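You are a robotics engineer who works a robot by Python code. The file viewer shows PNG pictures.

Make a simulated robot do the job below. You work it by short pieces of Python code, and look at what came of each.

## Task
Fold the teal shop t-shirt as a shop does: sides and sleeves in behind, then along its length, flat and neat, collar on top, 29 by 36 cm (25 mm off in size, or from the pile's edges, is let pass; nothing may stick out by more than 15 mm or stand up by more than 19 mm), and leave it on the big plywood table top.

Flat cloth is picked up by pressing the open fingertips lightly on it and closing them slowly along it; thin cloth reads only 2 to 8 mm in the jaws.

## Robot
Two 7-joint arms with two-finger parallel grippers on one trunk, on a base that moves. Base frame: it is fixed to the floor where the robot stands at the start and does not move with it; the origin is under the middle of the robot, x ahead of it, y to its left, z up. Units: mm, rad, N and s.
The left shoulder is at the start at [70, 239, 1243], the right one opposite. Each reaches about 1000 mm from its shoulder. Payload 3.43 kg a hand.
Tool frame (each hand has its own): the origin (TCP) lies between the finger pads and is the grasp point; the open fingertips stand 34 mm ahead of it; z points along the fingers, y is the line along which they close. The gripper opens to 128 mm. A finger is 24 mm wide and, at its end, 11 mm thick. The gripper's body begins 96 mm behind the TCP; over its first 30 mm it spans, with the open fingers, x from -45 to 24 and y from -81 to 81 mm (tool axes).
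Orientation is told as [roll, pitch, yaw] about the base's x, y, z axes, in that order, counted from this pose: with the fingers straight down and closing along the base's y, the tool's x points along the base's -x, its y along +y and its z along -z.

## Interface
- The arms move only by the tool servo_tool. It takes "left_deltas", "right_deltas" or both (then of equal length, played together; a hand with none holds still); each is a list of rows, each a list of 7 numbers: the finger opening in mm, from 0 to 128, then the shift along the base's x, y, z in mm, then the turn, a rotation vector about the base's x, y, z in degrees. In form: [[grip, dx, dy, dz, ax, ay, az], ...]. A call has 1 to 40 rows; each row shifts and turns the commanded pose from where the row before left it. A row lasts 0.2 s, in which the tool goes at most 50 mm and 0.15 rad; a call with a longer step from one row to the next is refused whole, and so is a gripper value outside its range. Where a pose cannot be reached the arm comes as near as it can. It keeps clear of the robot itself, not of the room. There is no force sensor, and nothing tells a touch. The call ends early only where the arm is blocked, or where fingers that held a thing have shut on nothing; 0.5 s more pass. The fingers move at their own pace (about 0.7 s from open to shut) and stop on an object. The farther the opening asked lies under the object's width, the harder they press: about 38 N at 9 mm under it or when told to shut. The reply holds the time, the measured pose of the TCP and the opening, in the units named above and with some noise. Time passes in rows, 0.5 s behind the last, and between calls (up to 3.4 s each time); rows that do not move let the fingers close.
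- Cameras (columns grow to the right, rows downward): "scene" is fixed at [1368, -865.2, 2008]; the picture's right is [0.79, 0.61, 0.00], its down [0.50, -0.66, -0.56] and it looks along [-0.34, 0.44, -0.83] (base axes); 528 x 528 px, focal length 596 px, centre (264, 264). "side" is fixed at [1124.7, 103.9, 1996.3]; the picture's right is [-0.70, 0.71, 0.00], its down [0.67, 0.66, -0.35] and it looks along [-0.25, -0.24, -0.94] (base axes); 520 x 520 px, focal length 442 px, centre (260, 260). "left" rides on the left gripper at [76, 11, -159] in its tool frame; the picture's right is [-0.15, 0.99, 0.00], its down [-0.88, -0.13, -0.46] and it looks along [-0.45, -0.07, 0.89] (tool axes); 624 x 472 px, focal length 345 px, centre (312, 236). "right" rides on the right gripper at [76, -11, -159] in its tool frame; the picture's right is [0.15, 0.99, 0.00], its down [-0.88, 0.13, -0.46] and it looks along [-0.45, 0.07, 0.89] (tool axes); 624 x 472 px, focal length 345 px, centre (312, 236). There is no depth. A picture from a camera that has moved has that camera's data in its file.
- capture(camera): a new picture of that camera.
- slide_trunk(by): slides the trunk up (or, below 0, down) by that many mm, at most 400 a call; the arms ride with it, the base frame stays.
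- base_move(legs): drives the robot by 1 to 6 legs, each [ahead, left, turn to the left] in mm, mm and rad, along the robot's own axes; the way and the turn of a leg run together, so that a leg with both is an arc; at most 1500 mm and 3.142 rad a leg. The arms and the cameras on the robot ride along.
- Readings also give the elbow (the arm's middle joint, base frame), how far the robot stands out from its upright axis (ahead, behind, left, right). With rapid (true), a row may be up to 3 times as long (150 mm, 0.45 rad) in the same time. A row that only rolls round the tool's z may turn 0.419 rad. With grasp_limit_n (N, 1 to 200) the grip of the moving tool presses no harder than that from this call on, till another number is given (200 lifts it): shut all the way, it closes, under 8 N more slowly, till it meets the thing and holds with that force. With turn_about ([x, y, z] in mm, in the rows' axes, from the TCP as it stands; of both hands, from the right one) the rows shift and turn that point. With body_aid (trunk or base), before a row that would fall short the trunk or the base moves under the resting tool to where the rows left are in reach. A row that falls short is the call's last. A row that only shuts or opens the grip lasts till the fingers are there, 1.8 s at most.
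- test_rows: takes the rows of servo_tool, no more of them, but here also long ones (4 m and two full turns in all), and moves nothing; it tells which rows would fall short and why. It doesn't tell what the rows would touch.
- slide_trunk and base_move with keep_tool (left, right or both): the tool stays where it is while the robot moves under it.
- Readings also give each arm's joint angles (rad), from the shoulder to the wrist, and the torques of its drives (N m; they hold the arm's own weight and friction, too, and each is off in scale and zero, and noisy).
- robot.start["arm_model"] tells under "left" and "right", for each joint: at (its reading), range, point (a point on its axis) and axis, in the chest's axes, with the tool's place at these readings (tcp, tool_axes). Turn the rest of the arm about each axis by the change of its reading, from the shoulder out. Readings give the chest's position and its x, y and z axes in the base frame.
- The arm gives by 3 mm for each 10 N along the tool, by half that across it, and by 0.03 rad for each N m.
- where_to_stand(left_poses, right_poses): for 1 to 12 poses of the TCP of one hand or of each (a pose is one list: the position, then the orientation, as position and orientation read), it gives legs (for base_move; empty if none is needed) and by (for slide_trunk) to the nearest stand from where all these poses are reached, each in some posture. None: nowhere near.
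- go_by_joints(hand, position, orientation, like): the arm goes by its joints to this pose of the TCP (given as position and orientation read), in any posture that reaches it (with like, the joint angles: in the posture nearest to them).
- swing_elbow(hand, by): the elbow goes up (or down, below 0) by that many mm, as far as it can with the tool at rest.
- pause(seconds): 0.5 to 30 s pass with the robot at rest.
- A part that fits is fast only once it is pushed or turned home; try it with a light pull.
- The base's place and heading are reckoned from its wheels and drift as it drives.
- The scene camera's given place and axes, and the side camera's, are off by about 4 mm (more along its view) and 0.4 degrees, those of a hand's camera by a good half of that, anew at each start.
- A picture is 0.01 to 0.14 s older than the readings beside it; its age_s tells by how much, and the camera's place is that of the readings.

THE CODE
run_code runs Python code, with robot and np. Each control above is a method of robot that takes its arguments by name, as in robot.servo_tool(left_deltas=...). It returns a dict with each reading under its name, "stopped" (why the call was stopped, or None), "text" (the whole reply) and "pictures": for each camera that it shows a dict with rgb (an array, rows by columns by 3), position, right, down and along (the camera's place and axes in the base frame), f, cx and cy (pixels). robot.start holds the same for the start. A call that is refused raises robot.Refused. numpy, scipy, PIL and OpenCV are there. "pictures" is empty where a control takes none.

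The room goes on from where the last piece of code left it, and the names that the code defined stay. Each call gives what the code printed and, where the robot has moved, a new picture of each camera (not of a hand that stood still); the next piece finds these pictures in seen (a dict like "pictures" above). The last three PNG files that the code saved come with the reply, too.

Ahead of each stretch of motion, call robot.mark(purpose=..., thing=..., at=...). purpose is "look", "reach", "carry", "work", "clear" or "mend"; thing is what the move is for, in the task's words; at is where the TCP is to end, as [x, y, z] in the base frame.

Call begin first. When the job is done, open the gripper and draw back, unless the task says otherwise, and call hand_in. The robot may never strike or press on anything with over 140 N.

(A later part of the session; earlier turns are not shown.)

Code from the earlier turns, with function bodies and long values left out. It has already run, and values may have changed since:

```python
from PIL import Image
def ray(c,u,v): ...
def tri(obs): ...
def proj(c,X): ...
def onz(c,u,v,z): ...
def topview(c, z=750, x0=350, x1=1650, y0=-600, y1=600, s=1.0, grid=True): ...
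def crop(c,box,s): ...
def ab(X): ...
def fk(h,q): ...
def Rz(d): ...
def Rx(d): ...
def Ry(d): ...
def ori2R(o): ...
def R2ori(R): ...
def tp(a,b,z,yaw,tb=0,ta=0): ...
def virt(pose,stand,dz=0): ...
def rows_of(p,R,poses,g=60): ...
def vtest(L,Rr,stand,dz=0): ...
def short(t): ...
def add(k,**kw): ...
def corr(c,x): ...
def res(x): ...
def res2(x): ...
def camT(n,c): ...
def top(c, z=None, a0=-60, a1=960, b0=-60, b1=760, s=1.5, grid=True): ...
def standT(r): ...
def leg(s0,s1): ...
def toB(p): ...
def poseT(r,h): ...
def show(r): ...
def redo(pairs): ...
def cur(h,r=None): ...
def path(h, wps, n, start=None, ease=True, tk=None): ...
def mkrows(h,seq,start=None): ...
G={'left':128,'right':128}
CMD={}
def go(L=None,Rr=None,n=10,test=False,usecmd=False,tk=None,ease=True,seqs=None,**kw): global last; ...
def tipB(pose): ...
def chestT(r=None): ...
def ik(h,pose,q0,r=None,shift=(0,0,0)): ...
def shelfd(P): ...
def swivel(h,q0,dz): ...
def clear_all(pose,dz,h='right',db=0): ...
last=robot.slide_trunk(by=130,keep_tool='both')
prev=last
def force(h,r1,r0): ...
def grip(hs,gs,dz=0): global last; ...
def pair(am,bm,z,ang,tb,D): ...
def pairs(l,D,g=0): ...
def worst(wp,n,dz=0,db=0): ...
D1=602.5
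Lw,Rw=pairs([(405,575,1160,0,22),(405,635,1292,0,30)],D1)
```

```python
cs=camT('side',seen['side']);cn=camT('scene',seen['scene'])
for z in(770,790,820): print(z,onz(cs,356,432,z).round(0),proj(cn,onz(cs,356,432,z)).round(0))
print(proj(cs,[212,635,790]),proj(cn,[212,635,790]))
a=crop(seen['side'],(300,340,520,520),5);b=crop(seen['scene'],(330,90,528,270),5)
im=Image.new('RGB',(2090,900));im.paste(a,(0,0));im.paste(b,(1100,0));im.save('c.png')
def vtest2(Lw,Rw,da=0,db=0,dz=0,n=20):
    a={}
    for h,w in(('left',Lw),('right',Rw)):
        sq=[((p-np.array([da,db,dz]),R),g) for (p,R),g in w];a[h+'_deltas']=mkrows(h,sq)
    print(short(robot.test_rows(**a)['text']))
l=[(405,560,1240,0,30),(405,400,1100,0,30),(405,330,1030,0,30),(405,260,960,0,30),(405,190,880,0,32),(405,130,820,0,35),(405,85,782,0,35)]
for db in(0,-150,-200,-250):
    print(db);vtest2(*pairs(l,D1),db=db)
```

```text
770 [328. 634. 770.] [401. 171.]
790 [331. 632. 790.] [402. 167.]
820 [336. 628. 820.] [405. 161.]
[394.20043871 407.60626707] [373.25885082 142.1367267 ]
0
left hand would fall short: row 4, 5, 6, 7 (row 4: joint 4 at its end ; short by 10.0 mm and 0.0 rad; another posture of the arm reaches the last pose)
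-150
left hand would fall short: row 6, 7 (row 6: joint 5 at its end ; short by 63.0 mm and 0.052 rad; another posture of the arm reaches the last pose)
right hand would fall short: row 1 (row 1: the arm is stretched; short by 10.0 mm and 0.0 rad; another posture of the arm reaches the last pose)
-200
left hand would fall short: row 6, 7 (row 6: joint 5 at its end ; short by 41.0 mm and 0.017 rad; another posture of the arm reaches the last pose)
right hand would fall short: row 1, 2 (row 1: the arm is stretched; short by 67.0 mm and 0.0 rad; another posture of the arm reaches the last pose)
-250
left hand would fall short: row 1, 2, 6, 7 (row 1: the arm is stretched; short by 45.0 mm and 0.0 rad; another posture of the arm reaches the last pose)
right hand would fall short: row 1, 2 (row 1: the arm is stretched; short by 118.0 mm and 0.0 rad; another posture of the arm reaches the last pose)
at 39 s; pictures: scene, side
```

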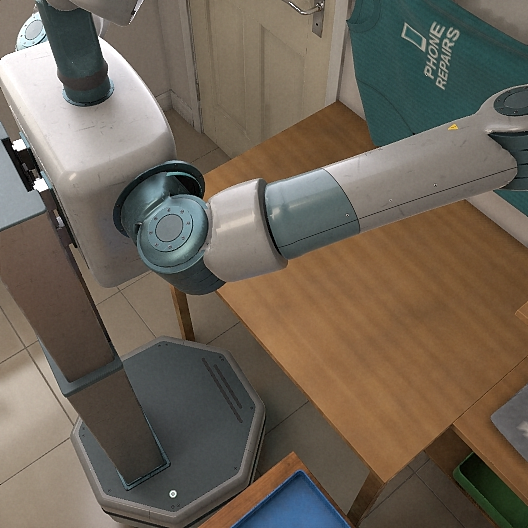

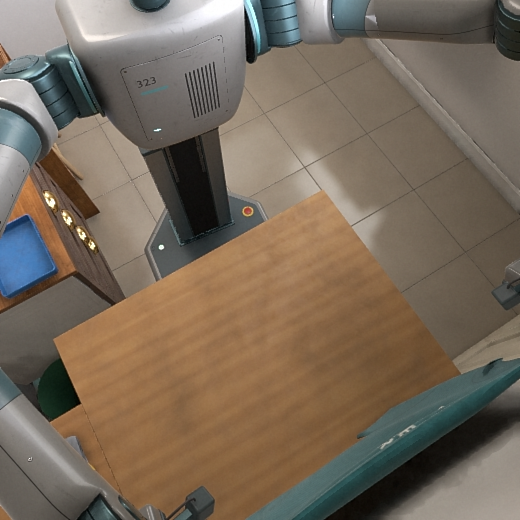

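```python
def vt(Lw,Rw,st,dz=0):
    s=standT(last);Q=Rz(s[2]-st[2]);a={}
    for h,w in(('left',Lw),('right',Rw)):
        if not w: continue
        sq=[((Q@(p-np.array([st[0],st[1],dz]))+np.array([s[0],s[1],0]),Q@R),g) for (p,R),g in w];a[h+'_deltas']=mkrows(h,sq)
    print(st,dz,short(robot.test_rows(**a)['text']).replace('\n',' | '))
l=[(405,280,1030,0,30),(405,230,960,0,30),(405,175,880,0,32),(405,125,820,0,35),(405,85,782,0,35),(405,45,810,0,35)]
for st,dz in(((330,-475,83.7),-130),((330,-425,83.7),-130),((400,-425,90),0),((400,-475,90),0),((400,-425,90),-130),((400,-400,95),0),((400,-400,95),-130),((400,-400,90),-230)):
    vt(*pairs(l,D1),st,dz)
```

```text
(330, -475, 83.7) -130 every row is in reach
(330, -425, 83.7) -130 left hand would fall short: row 5, 6 (row 5: joint 5 at its end ; short by 23.0 mm and 0.0 rad; the last pose is in reach with the trunk moved by 50.0 mm)
(400, -425, 90) 0 left hand would fall short: row 4, 5, 6 (row 4: joint 5 at its end ; short by 12.0 mm and 0.017 rad; another posture of the arm reaches the last pose) | right hand would fall short: row 4, 5, 6 (row 4: joint 5 at its end ; short by 11.0 mm and 0.017 rad; another posture of the arm reaches the last pose)
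(400, -475, 90) 0 left hand would fall short: row 5, 6 (row 5: joint 5 at its end ; short by 43.0 mm and 0.0 rad; another posture of the arm reaches the last pose) | right hand would fall short: row 5, 6 (row 5: joint 5 at its end ; short by 43.0 mm and 0.0 rad; another posture of the arm reaches the last pose)
(400, -425, 90) -130 every row is in reach
(400, -400, 95) 0 left hand would fall short: row 4, 5, 6 (row 4: joint 5 at its end ; short by 26.0 mm and 0.017 rad; another posture of the arm reaches the last pose) | right hand would fall short: row 4, 5, 6 (row 4: joint 5 at its end ; short by 31.0 mm and 0.035 rad; another posture of the arm reaches the last pose)
(400, -400, 95) -130 right hand would fall short: row 5, 6 (row 5: joint 5 at its end ; short by 4.0 mm and 0.0 rad; the last pose is in reach with the trunk moved by 50.0 mm)
(400, -400, 90) -230 left hand would fall short: row 5, 6 (row 5: joint 4 at its end ; short by 34.0 mm and 0.0 rad; the last pose is in reach with the trunk moved by -350.0 mm) | right hand would fall short: row 5, 6 (row 5: joint 4 at its end ; short by 25.0 mm and 0.0 rad; the last pose is in reach with the trunk moved by -350.0 mm)
at 39 s; pictures: scene, side
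```

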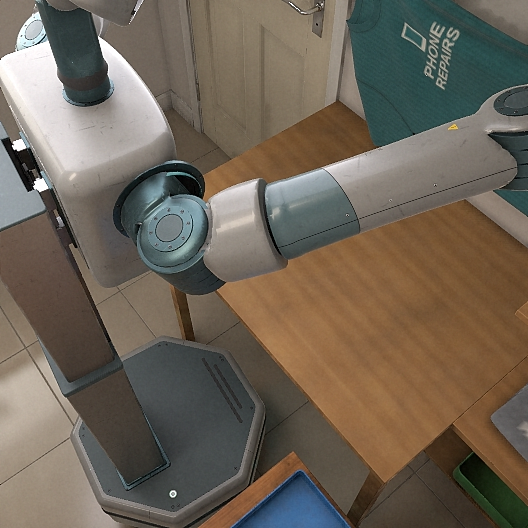

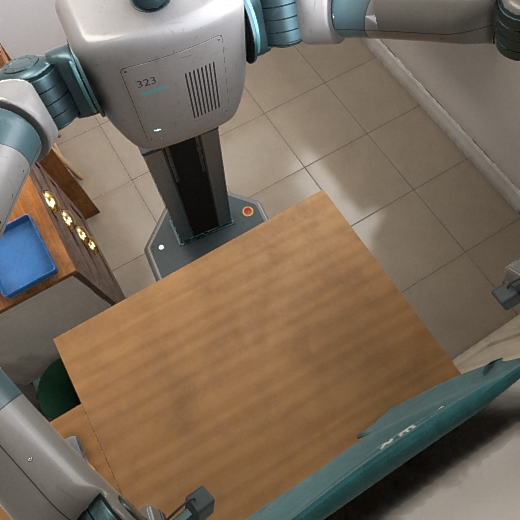

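```python
Lw,Rw=pairs([(405,585,1268,0,30),(405,490,1180,0,30),(405,365,1060,0,30)],D1)
print(worst(Rw,16));go(Lw,Rw,n=17,test=True)
robot.mark(purpose='work',thing='teal t-shirt',at=toB([706,66,810]))
go(Lw,Rw,n=17)
```

```text
[340, 336, 331, 324, 316, 305, 292, 280, 267, 255, 243, 231, 220, 211, 205, 203]
test [(np.float64(26.1), np.float64(0.2)), (np.float64(26.1), np.float64(0.1))] every row is in reach
[(np.float64(26.1), np.float64(0.2)), (np.float64(26.1), np.float64(0.1))]
t 43.0 stopped None stand [ 330.2 -225.5   83.7] chest z 1371.9
left tip [ 104.3  364.3 1060.3] z [ 0.001  0.499 -0.867] gap 4.9 elbow [-205.  167. 1424.] q [1.838, 0.972, -2.173, 2.358, -2.302, 1.21, 0.127] tau [18.48, -4.03, 6.93, -1.93, -0.81, 0.15, -0.26]
right tip [ 706.7  364.3 1060.1] z [ 0.003  0.505 -0.863] gap 4.1 elbow [ 949.   25. 1421.] q [1.829, 0.995, -2.145, 2.129, -2.187, 0.962, -0.318] tau [19.44, -2.61, 9.69, -0.18, -0.83, 0.07, -0.03]
at 43 s; pictures: scene, right, left, side
```

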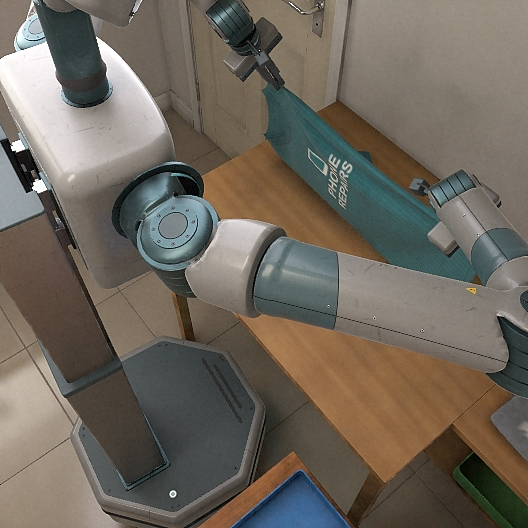

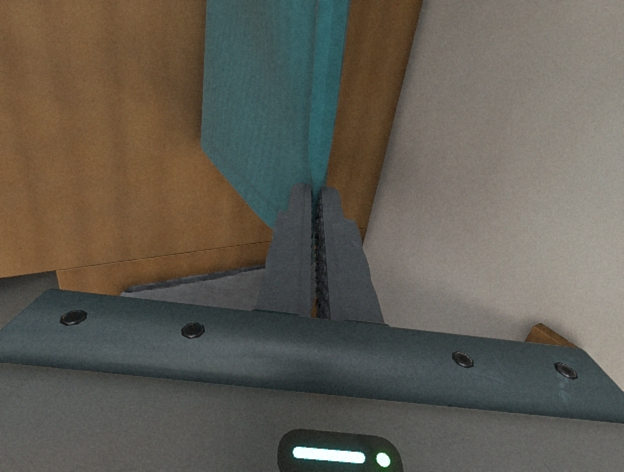

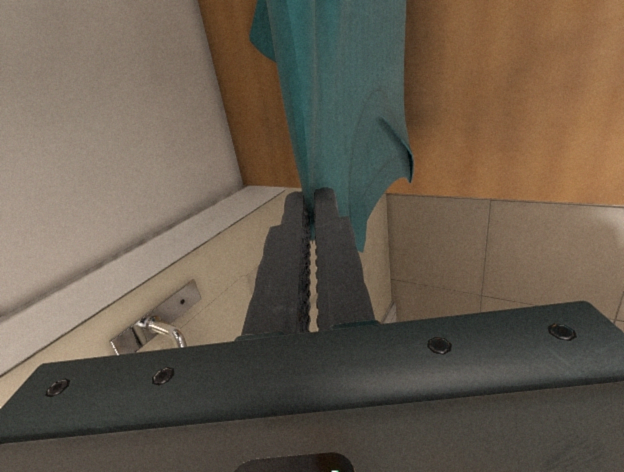

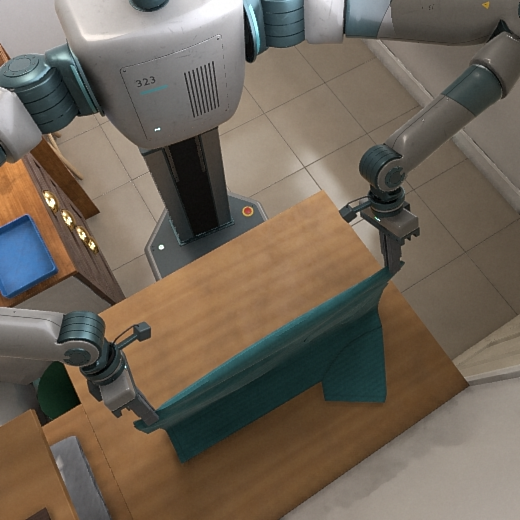

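```python
cs=camT('side',seen['side'])
print([onz(cs,u,v,772).round(0) for u,v in((386,402),(325,399),(322,381),(181,462))])
s=standT(last)
robot.mark(purpose='work',thing='teal t-shirt',at=toB([706,66,810]))
last=robot.base_move(legs=[leg(s,(335,-475,s[2]))],keep_tool='both');show(last)
if last['stopped'] is None:
    last=robot.slide_trunk(by=-140,keep_tool='both');show(last)
```

```text
[array([217., 615., 772.]), array([350., 525., 772.]), array([331., 482., 772.]), array([747., 462., 772.])]
t 49.8 stopped None stand [ 333.9 -468.8   83.3] chest z 1371.5
left tip [ 106.8  370.3 1059.8] z [ 0.003  0.497 -0.868] gap 4.9 elbow [-109.   -3. 1418.] q [1.752, 0.707, -2.086, 1.503, -1.899, 0.885, -0.463] tau [27.88, -2.63, 8.42, -4.56, -0.74, -0.08, -0.23]
right tip [ 709.3  369.1 1059.5] z [ 0.004  0.505 -0.863] gap 4.1 elbow [ 821.  -76. 1400.] q [1.682, 0.541, -2.035, 1.185, -1.649, 0.778, -0.929] tau [31.25, 0.25, 8.43, -2.27, -0.92, -0.23, 0.13]
t 52.9 stopped None stand [ 333.9 -468.7   83.3] chest z 1232.6
left tip [ 107.3  370.1 1061. ] z [ 0.003  0.499 -0.867] gap 4.9 elbow [-116.  -23. 1346.] q [1.95, 0.723, -2.023, 1.508, -1.703, 1.061, -0.609] tau [26.5, -5.06, 8.89, -5.77, -0.75, -0.24, -0.26]
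right tip [ 709.1  368.9 1060.5] z [ 0.004  0.505 -0.863] gap 4.1 elbow [ 824.  -90. 1330.] q [1.862, 0.555, -1.969, 1.19, -1.524, 0.974, -1.025] tau [29.26, -0.97, 9.24, -2.73, -0.88, -0.27, 0.01]
at 53 s; pictures: scene, right, left, side
```

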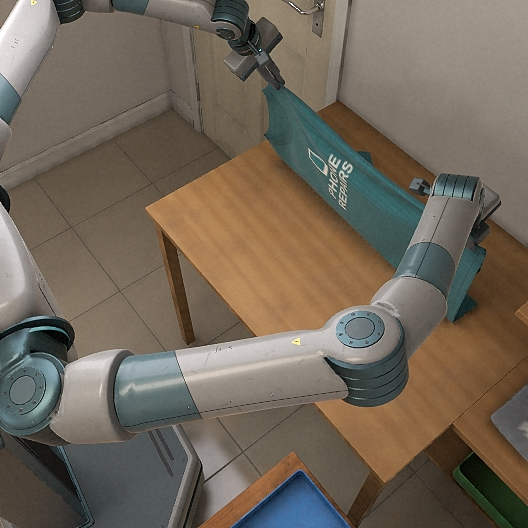

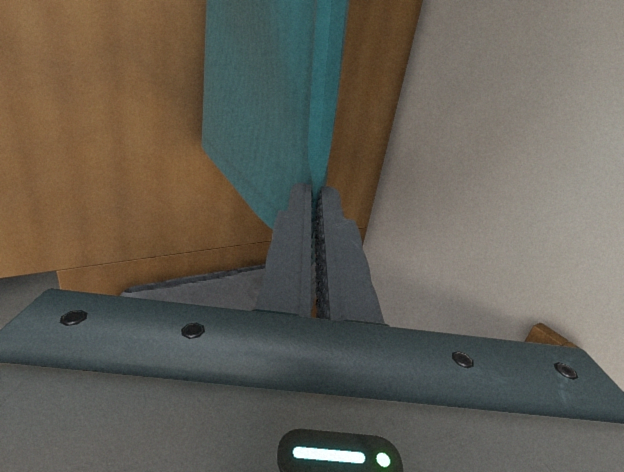

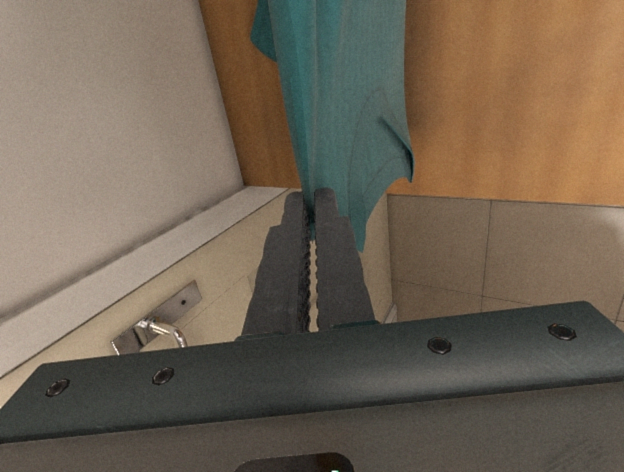

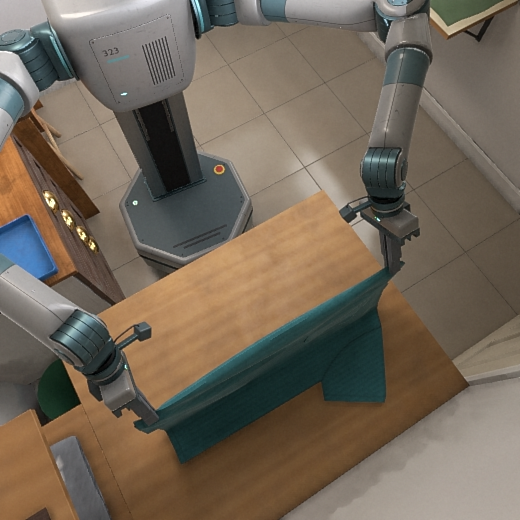

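```python
redo([((104.8,365.3),(107.3,370.1)),((707,365),(709.1,368.9))])
Lw,Rw=pairs([(405,250,945,0,30),(405,165,855,0,32),(405,115,803,0,35),(405,85,783,0,35)],D1)
go(Lw,Rw,n=20,test=True)
robot.mark(purpose='work',thing='teal t-shirt',at=toB([706,66,810]))
go(Lw,Rw,n=20)
Image.fromarray(top(camT('side',seen['side']) ,z=774)).save('t1.png') if 0 else None
```

```text
shift [1.8 5.  0. ] turn -0.09 res 0.2
test [(np.float64(24.0), np.float64(1.0)), (np.float64(24.0), np.float64(1.0))] every row is in reach
[(np.float64(24.0), np.float64(1.0)), (np.float64(24.0), np.float64(1.0))]
t 58.7 stopped None stand [ 332.9 -473.2   83.4] chest z 1231.2
left tip [103.5  85.7 782.6] z [ 0.003  0.574 -0.819] gap 4.9 elbow [-196.  -79. 1164.] q [1.382, 0.956, -2.145, 2.304, -2.834, 1.255, 0.314] tau [17.99, 0.71, 6.01, 0.67, -0.59, 0.18, -0.3]
right tip [706.4  84.4 782.9] z [ 0.     0.57  -0.822] gap 4.1 elbow [ 953. -231. 1174.] q [1.403, 1.007, -2.059, 2.1, -2.704, 0.92, -0.079] tau [17.8, 4.06, 8.18, 2.36, -0.77, 0.19, 0.03]
at 59 s; pictures: scene, right, left, side
```

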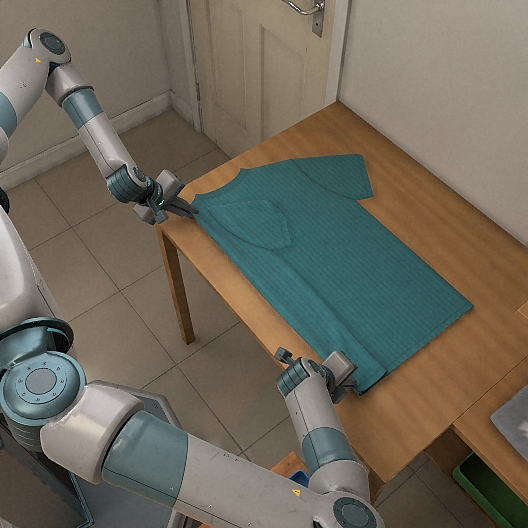

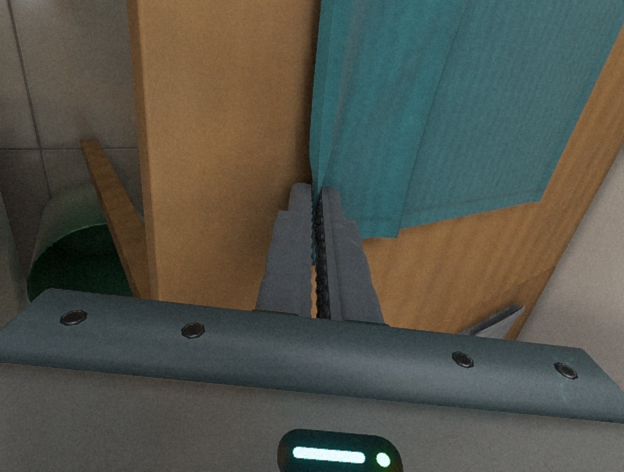

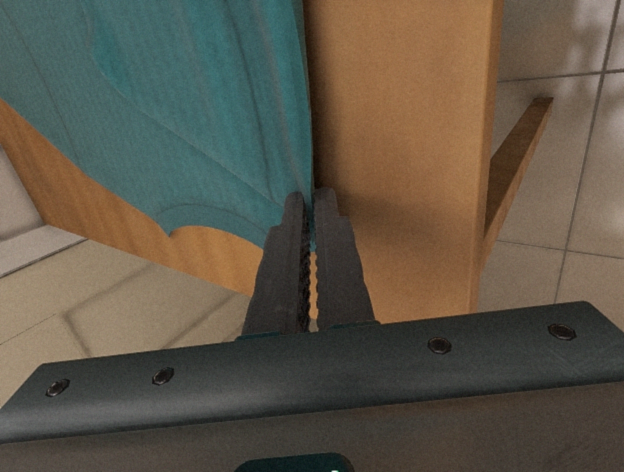

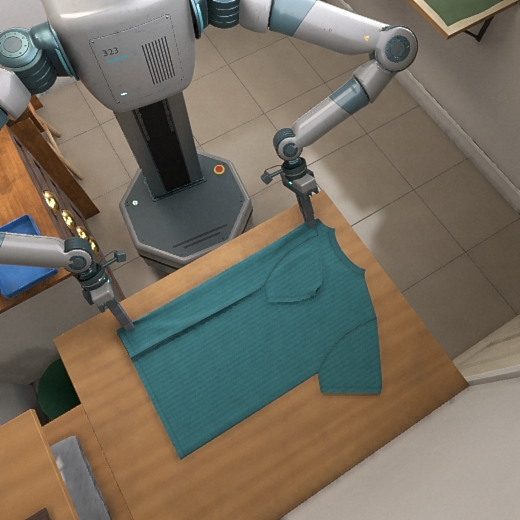

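```python
Image.fromarray(top(camT('side',seen['side']),z=774,a0=-20,a1=820,b0=-20,b1=660,s=2)).save('t1.png')
Image.fromarray(top(camT('scene',seen['scene']),z=774,a0=-20,a1=820,b0=-20,b1=660,s=2)).save('t2.png')
crop(seen['left'],(0,0,400,300),4).save('c.png')
```

```text
at 59 s; pictures: t1.png, t2.png, c.png
```

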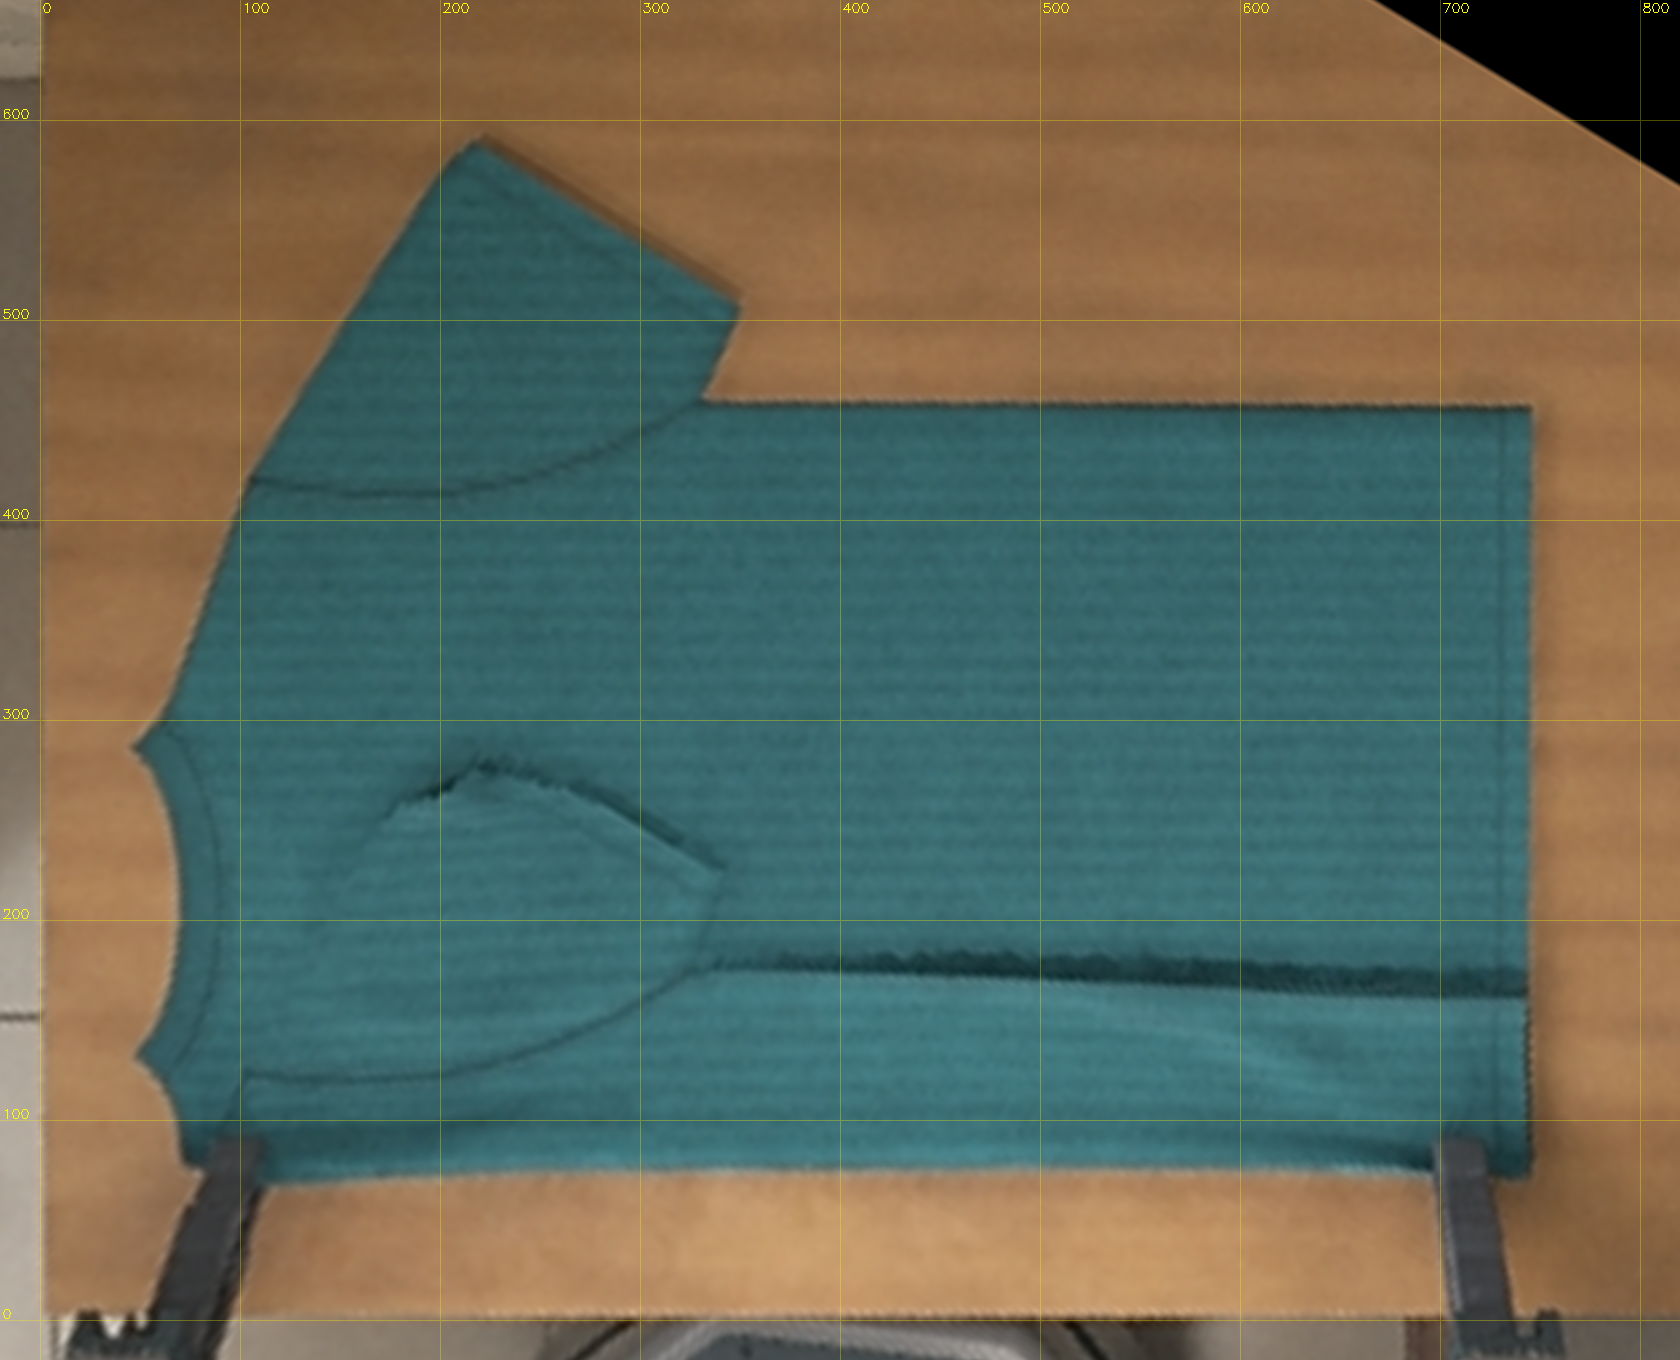

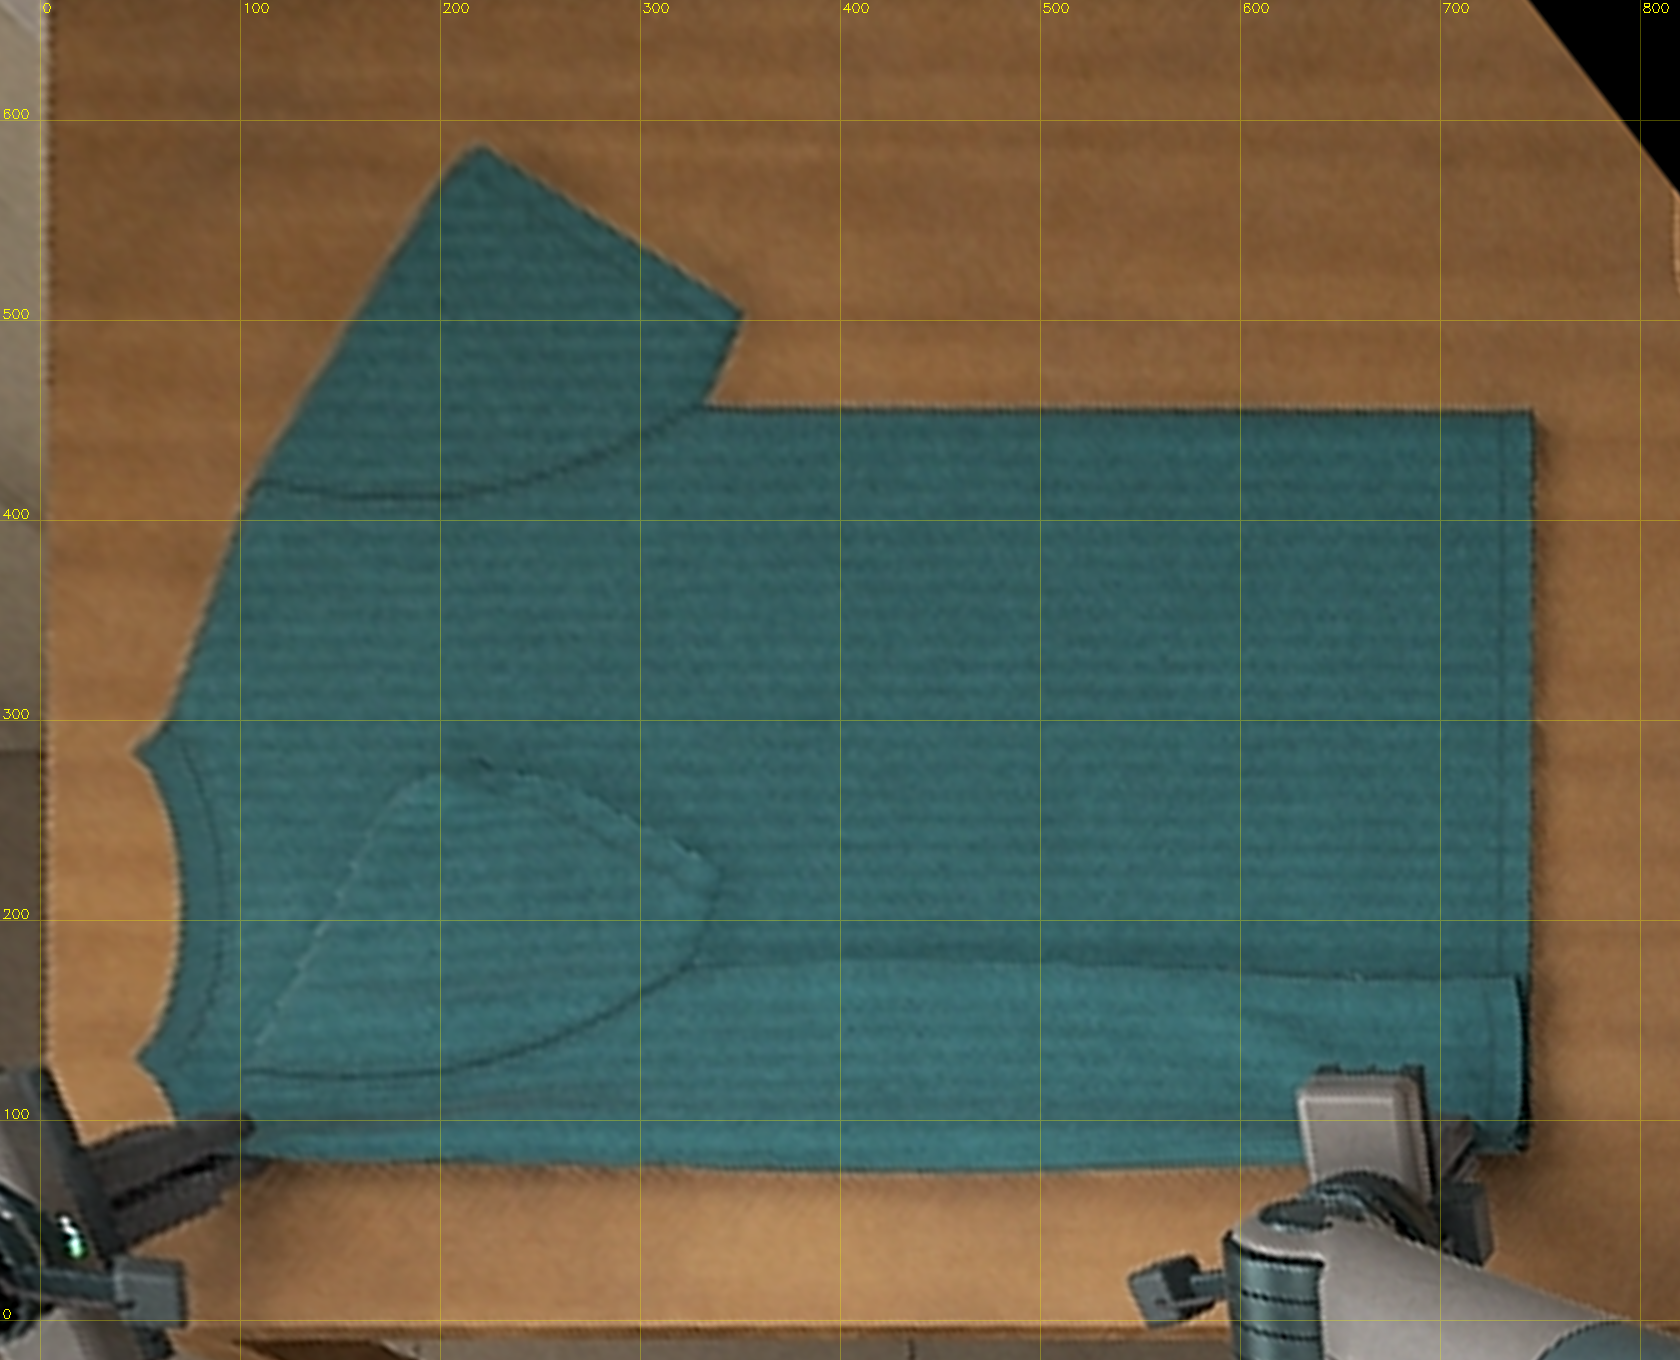

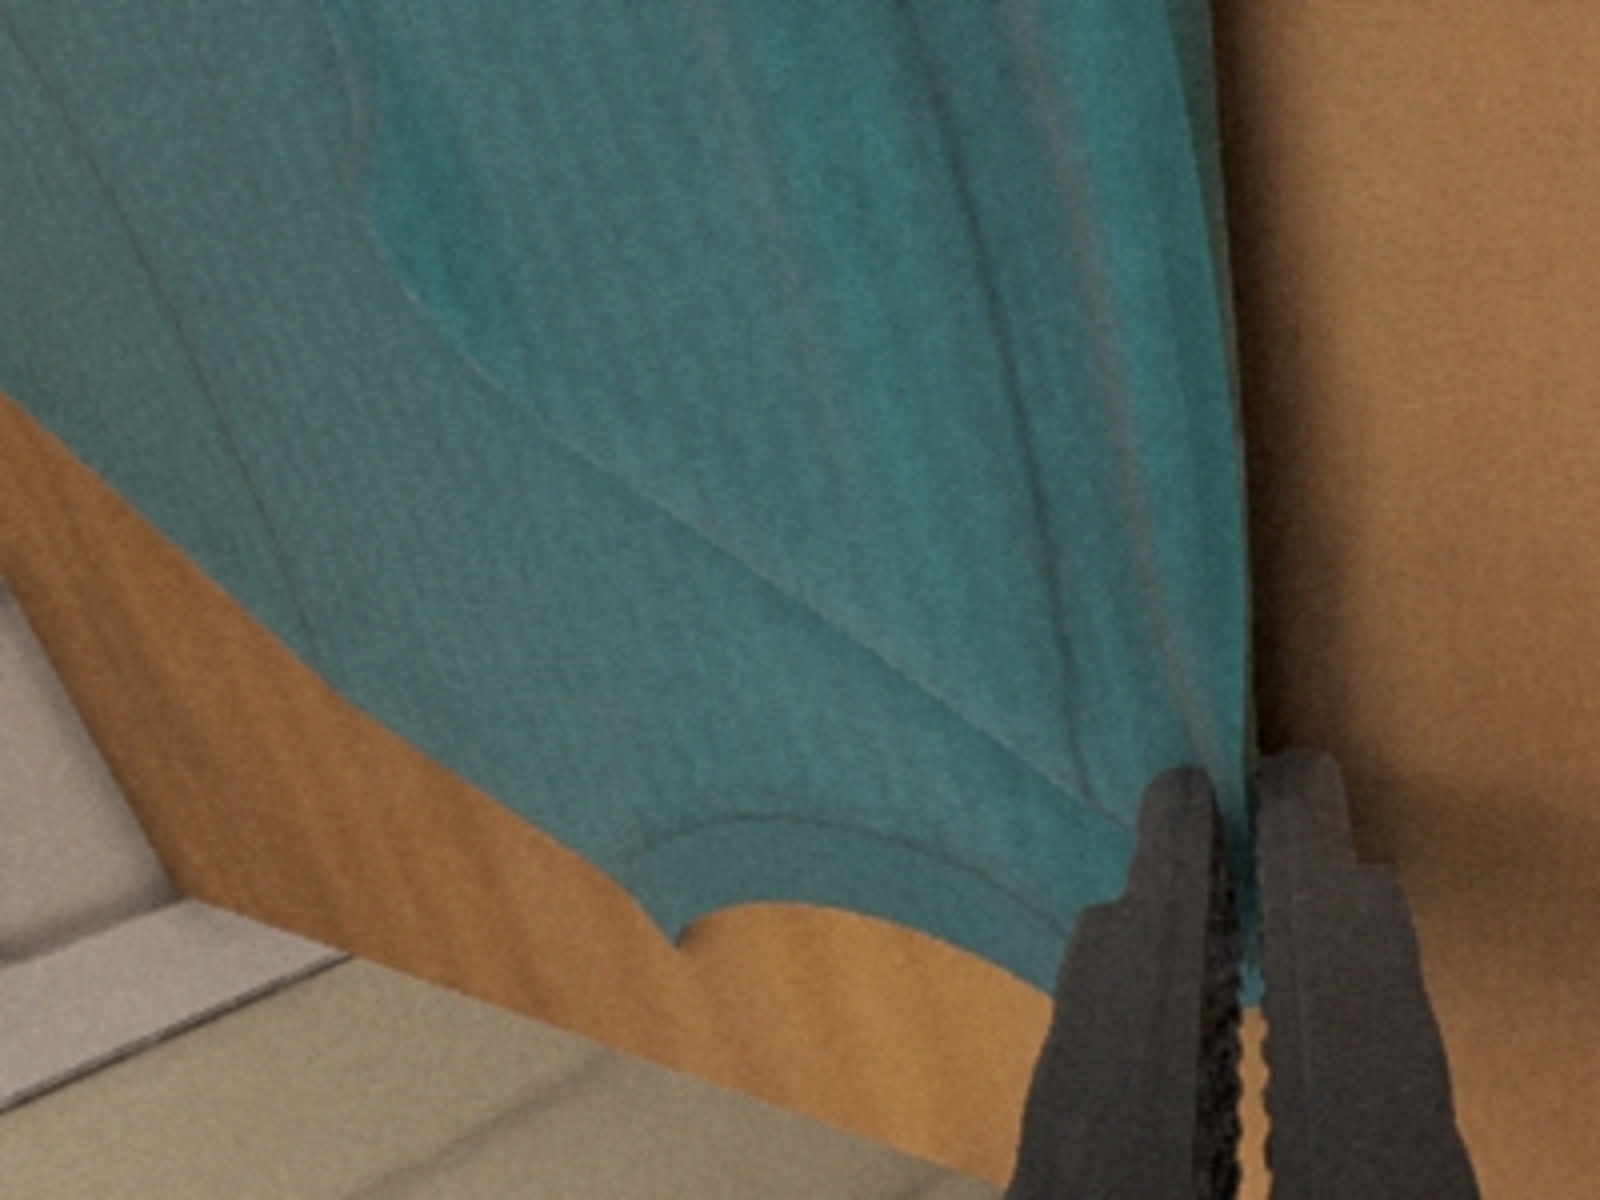

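```python
def seq_release(h,g,back,wps,n):
    p,R=cur(h);return [((p,R),g)]+path(h,wps,n,(p,R))
G={'left':22,'right':22}
Lw=[(tp(104,58,803,180,28),22),(tp(115,60,850,180,15),30),(tp(170,160,885,180,5),44),(tp(222,285,870,180,0),44)]
Rw=[(tp(706,58,803,0,28),22),(tp(708,55,850,0,15),30),(tp(715,105,880,0,5),44),(tp(722,160,870,0,0),44)]
tk=[0,70,140,270,400]
sq={h:[(cur(h),22)]+path(h,w,15,tk=tk) for h,w in(('left',Lw),('right',Rw))}
go(seqs=sq,test=True)
robot.mark(purpose='clear',thing='teal t-shirt',at=toB([722,160,904]))
go(seqs=sq)
Image.fromarray(top(camT('side',seen['side']),z=774,a0=-20,a1=820,b0=-20,b1=660,s=2)).save('t1.png')
Image.fromarray(top(camT('scene',seen['scene']),z=774,a0=-20,a1=820,b0=-20,b1=660,s=2)).save('t2.png')
```

```text
test [(np.float64(39.0), np.float64(6.2)), (np.float64(27.4), np.float64(6.2))] every row is in reach
[(np.float64(39.0), np.float64(6.2)), (np.float64(27.4), np.float64(6.2))]
t 62.7 stopped None stand [ 332.9 -473.2   83.4] chest z 1232.4
left tip [222.5 284.  869.5] z [-0.002 -0.002 -1.   ] gap 45.2 elbow [   2.   39. 1236.] q [1.607, 0.431, -1.92, 1.183, -1.412, 1.274, -0.731] tau [30.2, -1.17, 7.22, -3.76, -0.2, -0.17, -0.29]
right tip [722.3 159.5 869.5] z [-0.002  0.002 -1.   ] gap 42.3 elbow [ 875. -124. 1261.] q [1.693, 0.709, -2.032, 1.482, -1.44, 1.197, -0.962] tau [27.14, -0.13, 9.1, -0.49, -0.44, 0.03, 0.08]
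at 63 s; pictures: scene, right, left, side, t1.png, t2.png
```

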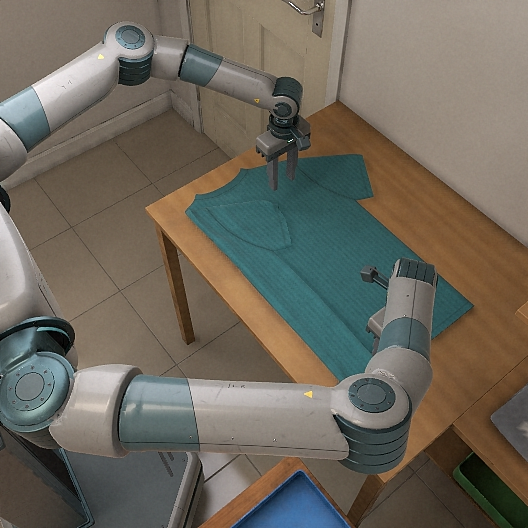

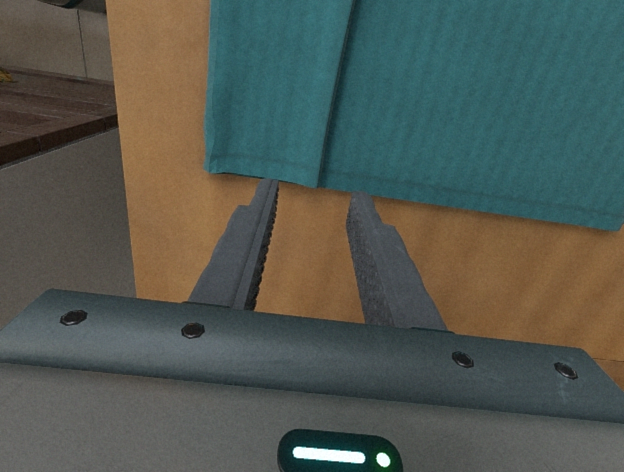

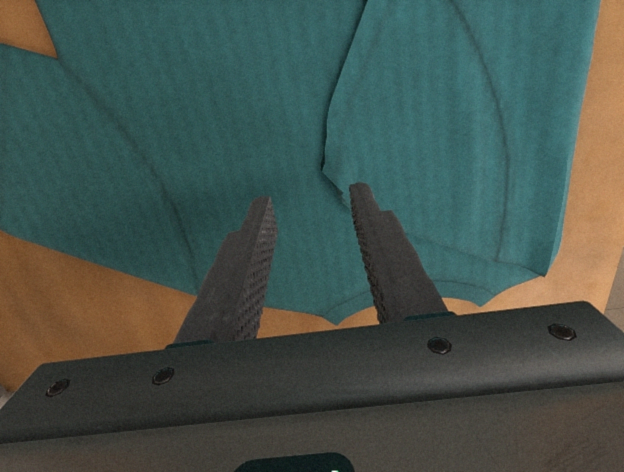

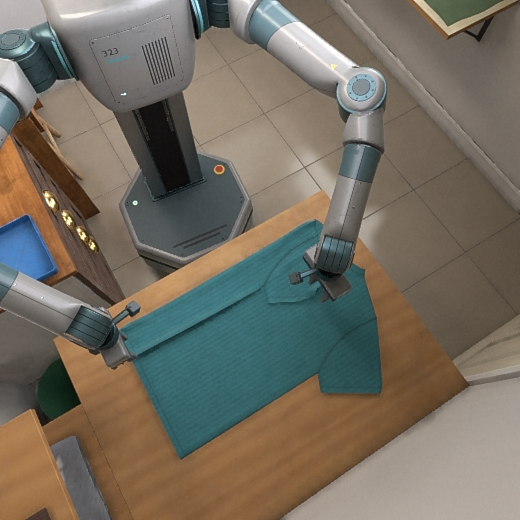

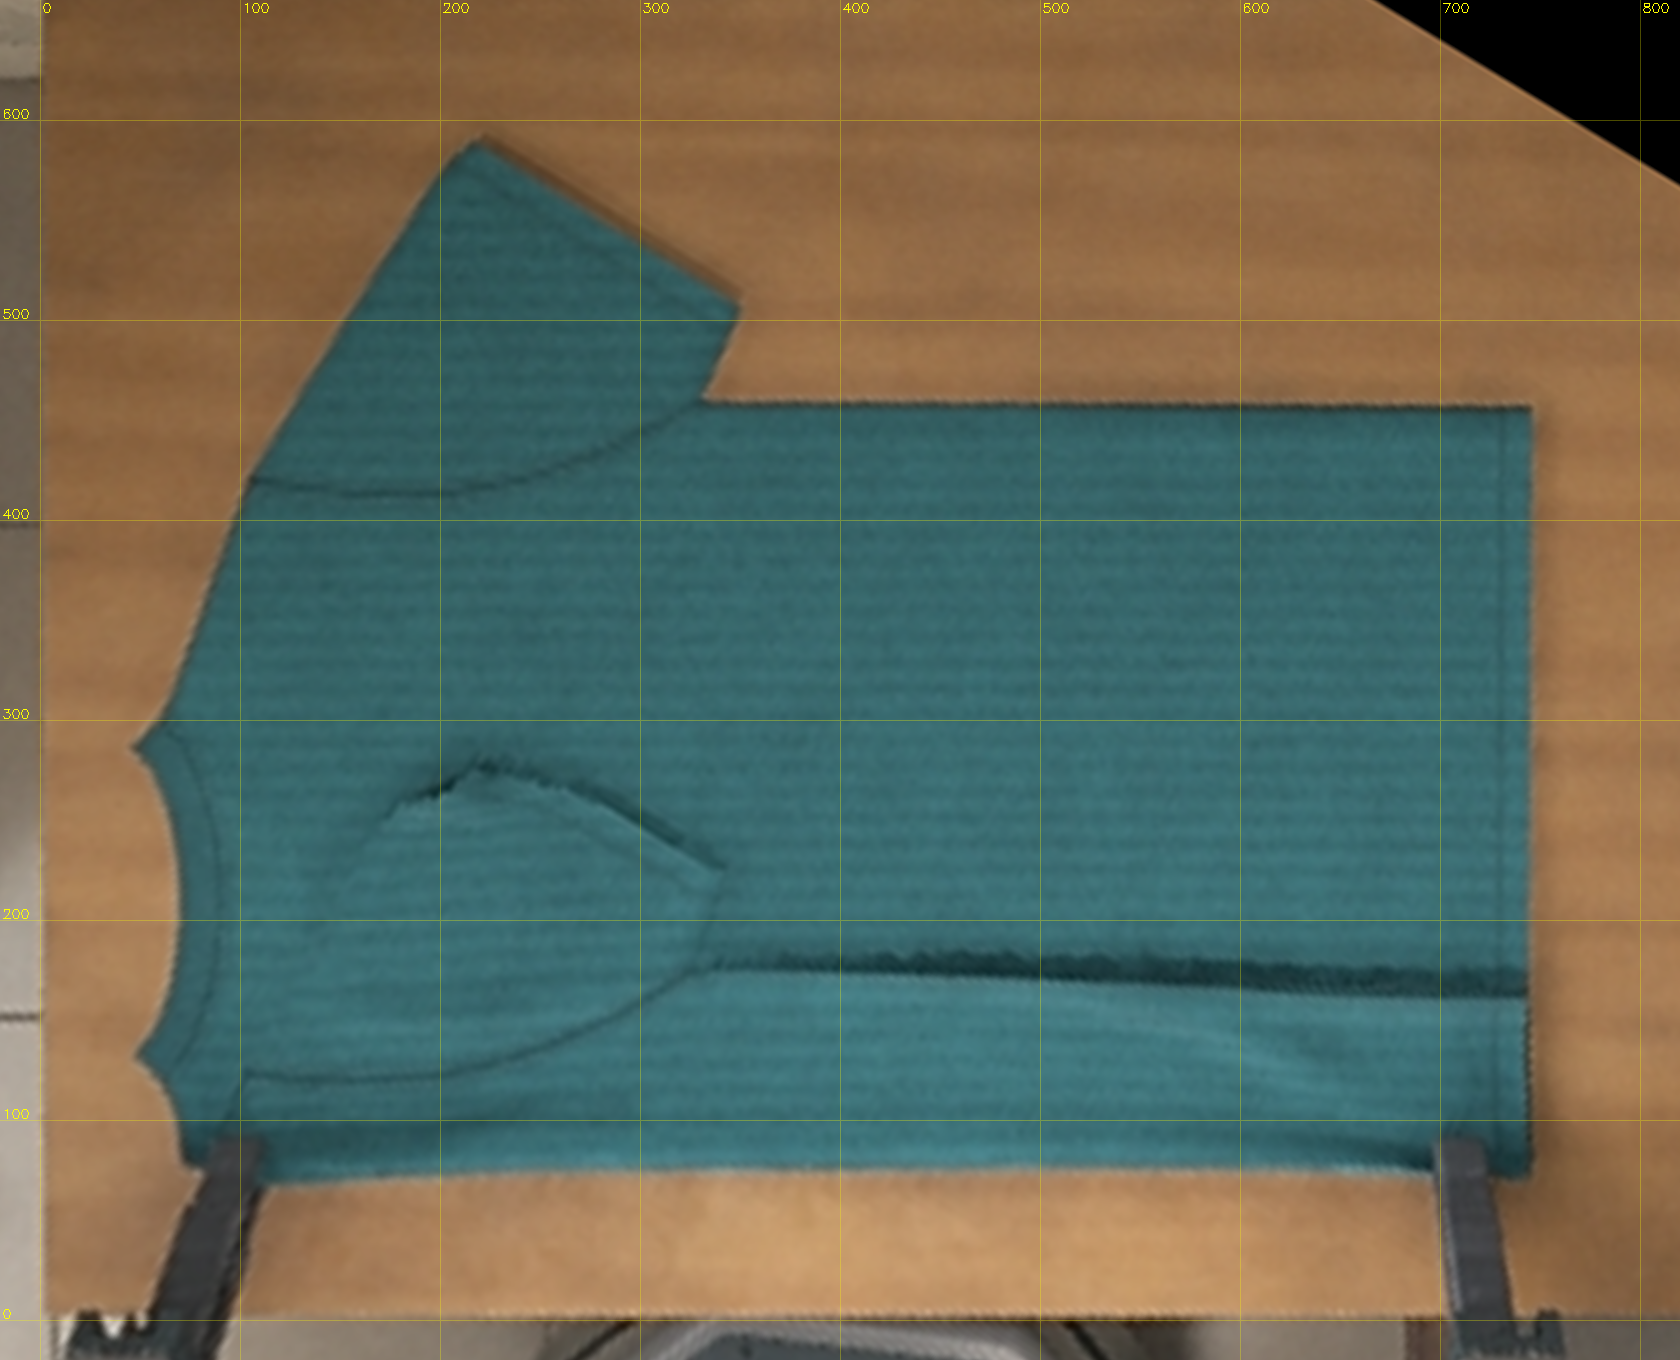

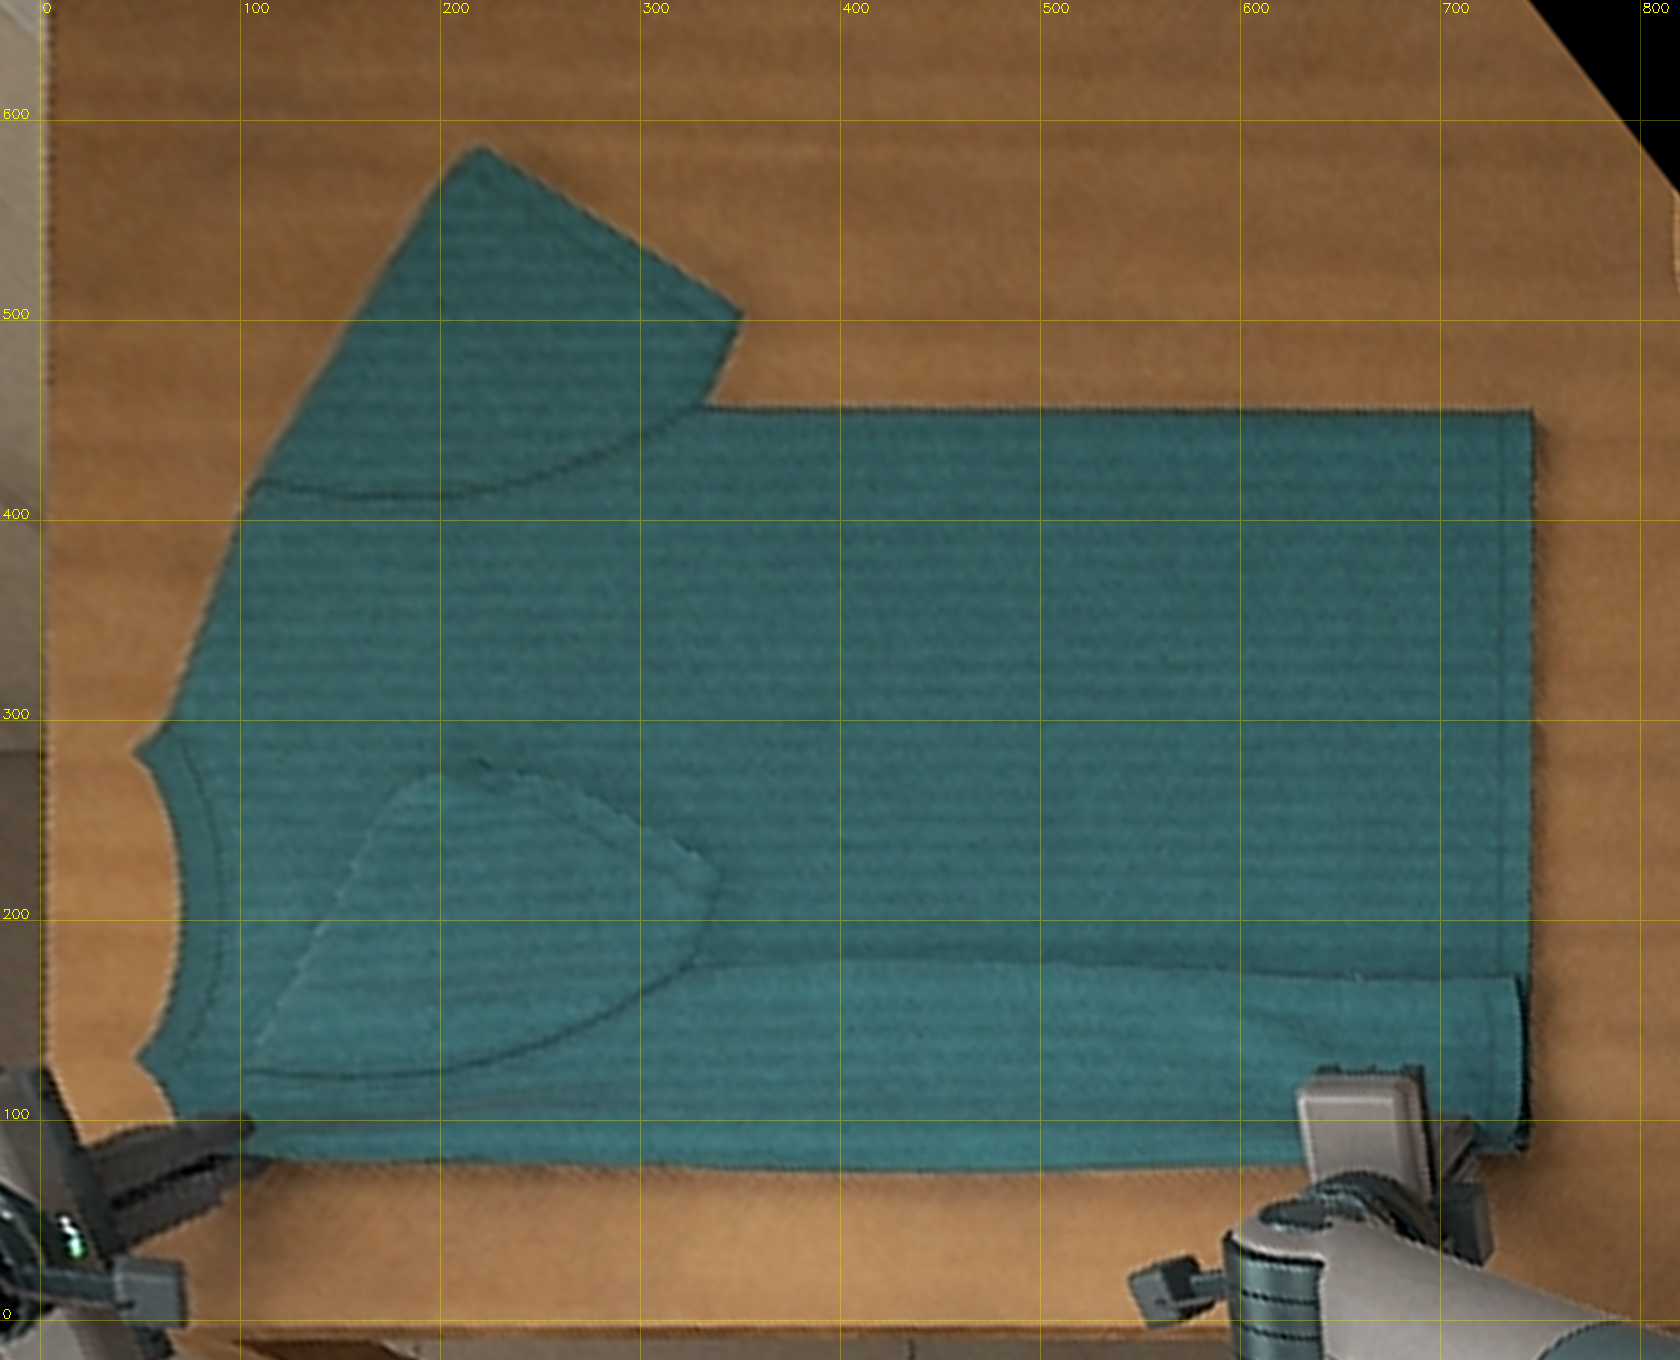

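```python
PE={k:dict(v) for k,v in seen.items()}
Image.fromarray(top(camT('side',seen['side']),z=774,a0=-20,a1=820,b0=-20,b1=660,s=2)).save('t1.png')
a=top(camT('left',seen['left']),z=774,a0=20,a1=380,b0=30,b1=480,s=2.6);b=top(camT('right',seen['right']),z=774,a0=560,a1=800,b0=30,b1=480,s=2.6)
Image.fromarray(np.hstack([a,b])).save('t2.png')
crop(seen['left'],(280,60,624,330),5).save('c.png')
```

```text
at 63 s; pictures: t1.png, t2.png, c.png
```

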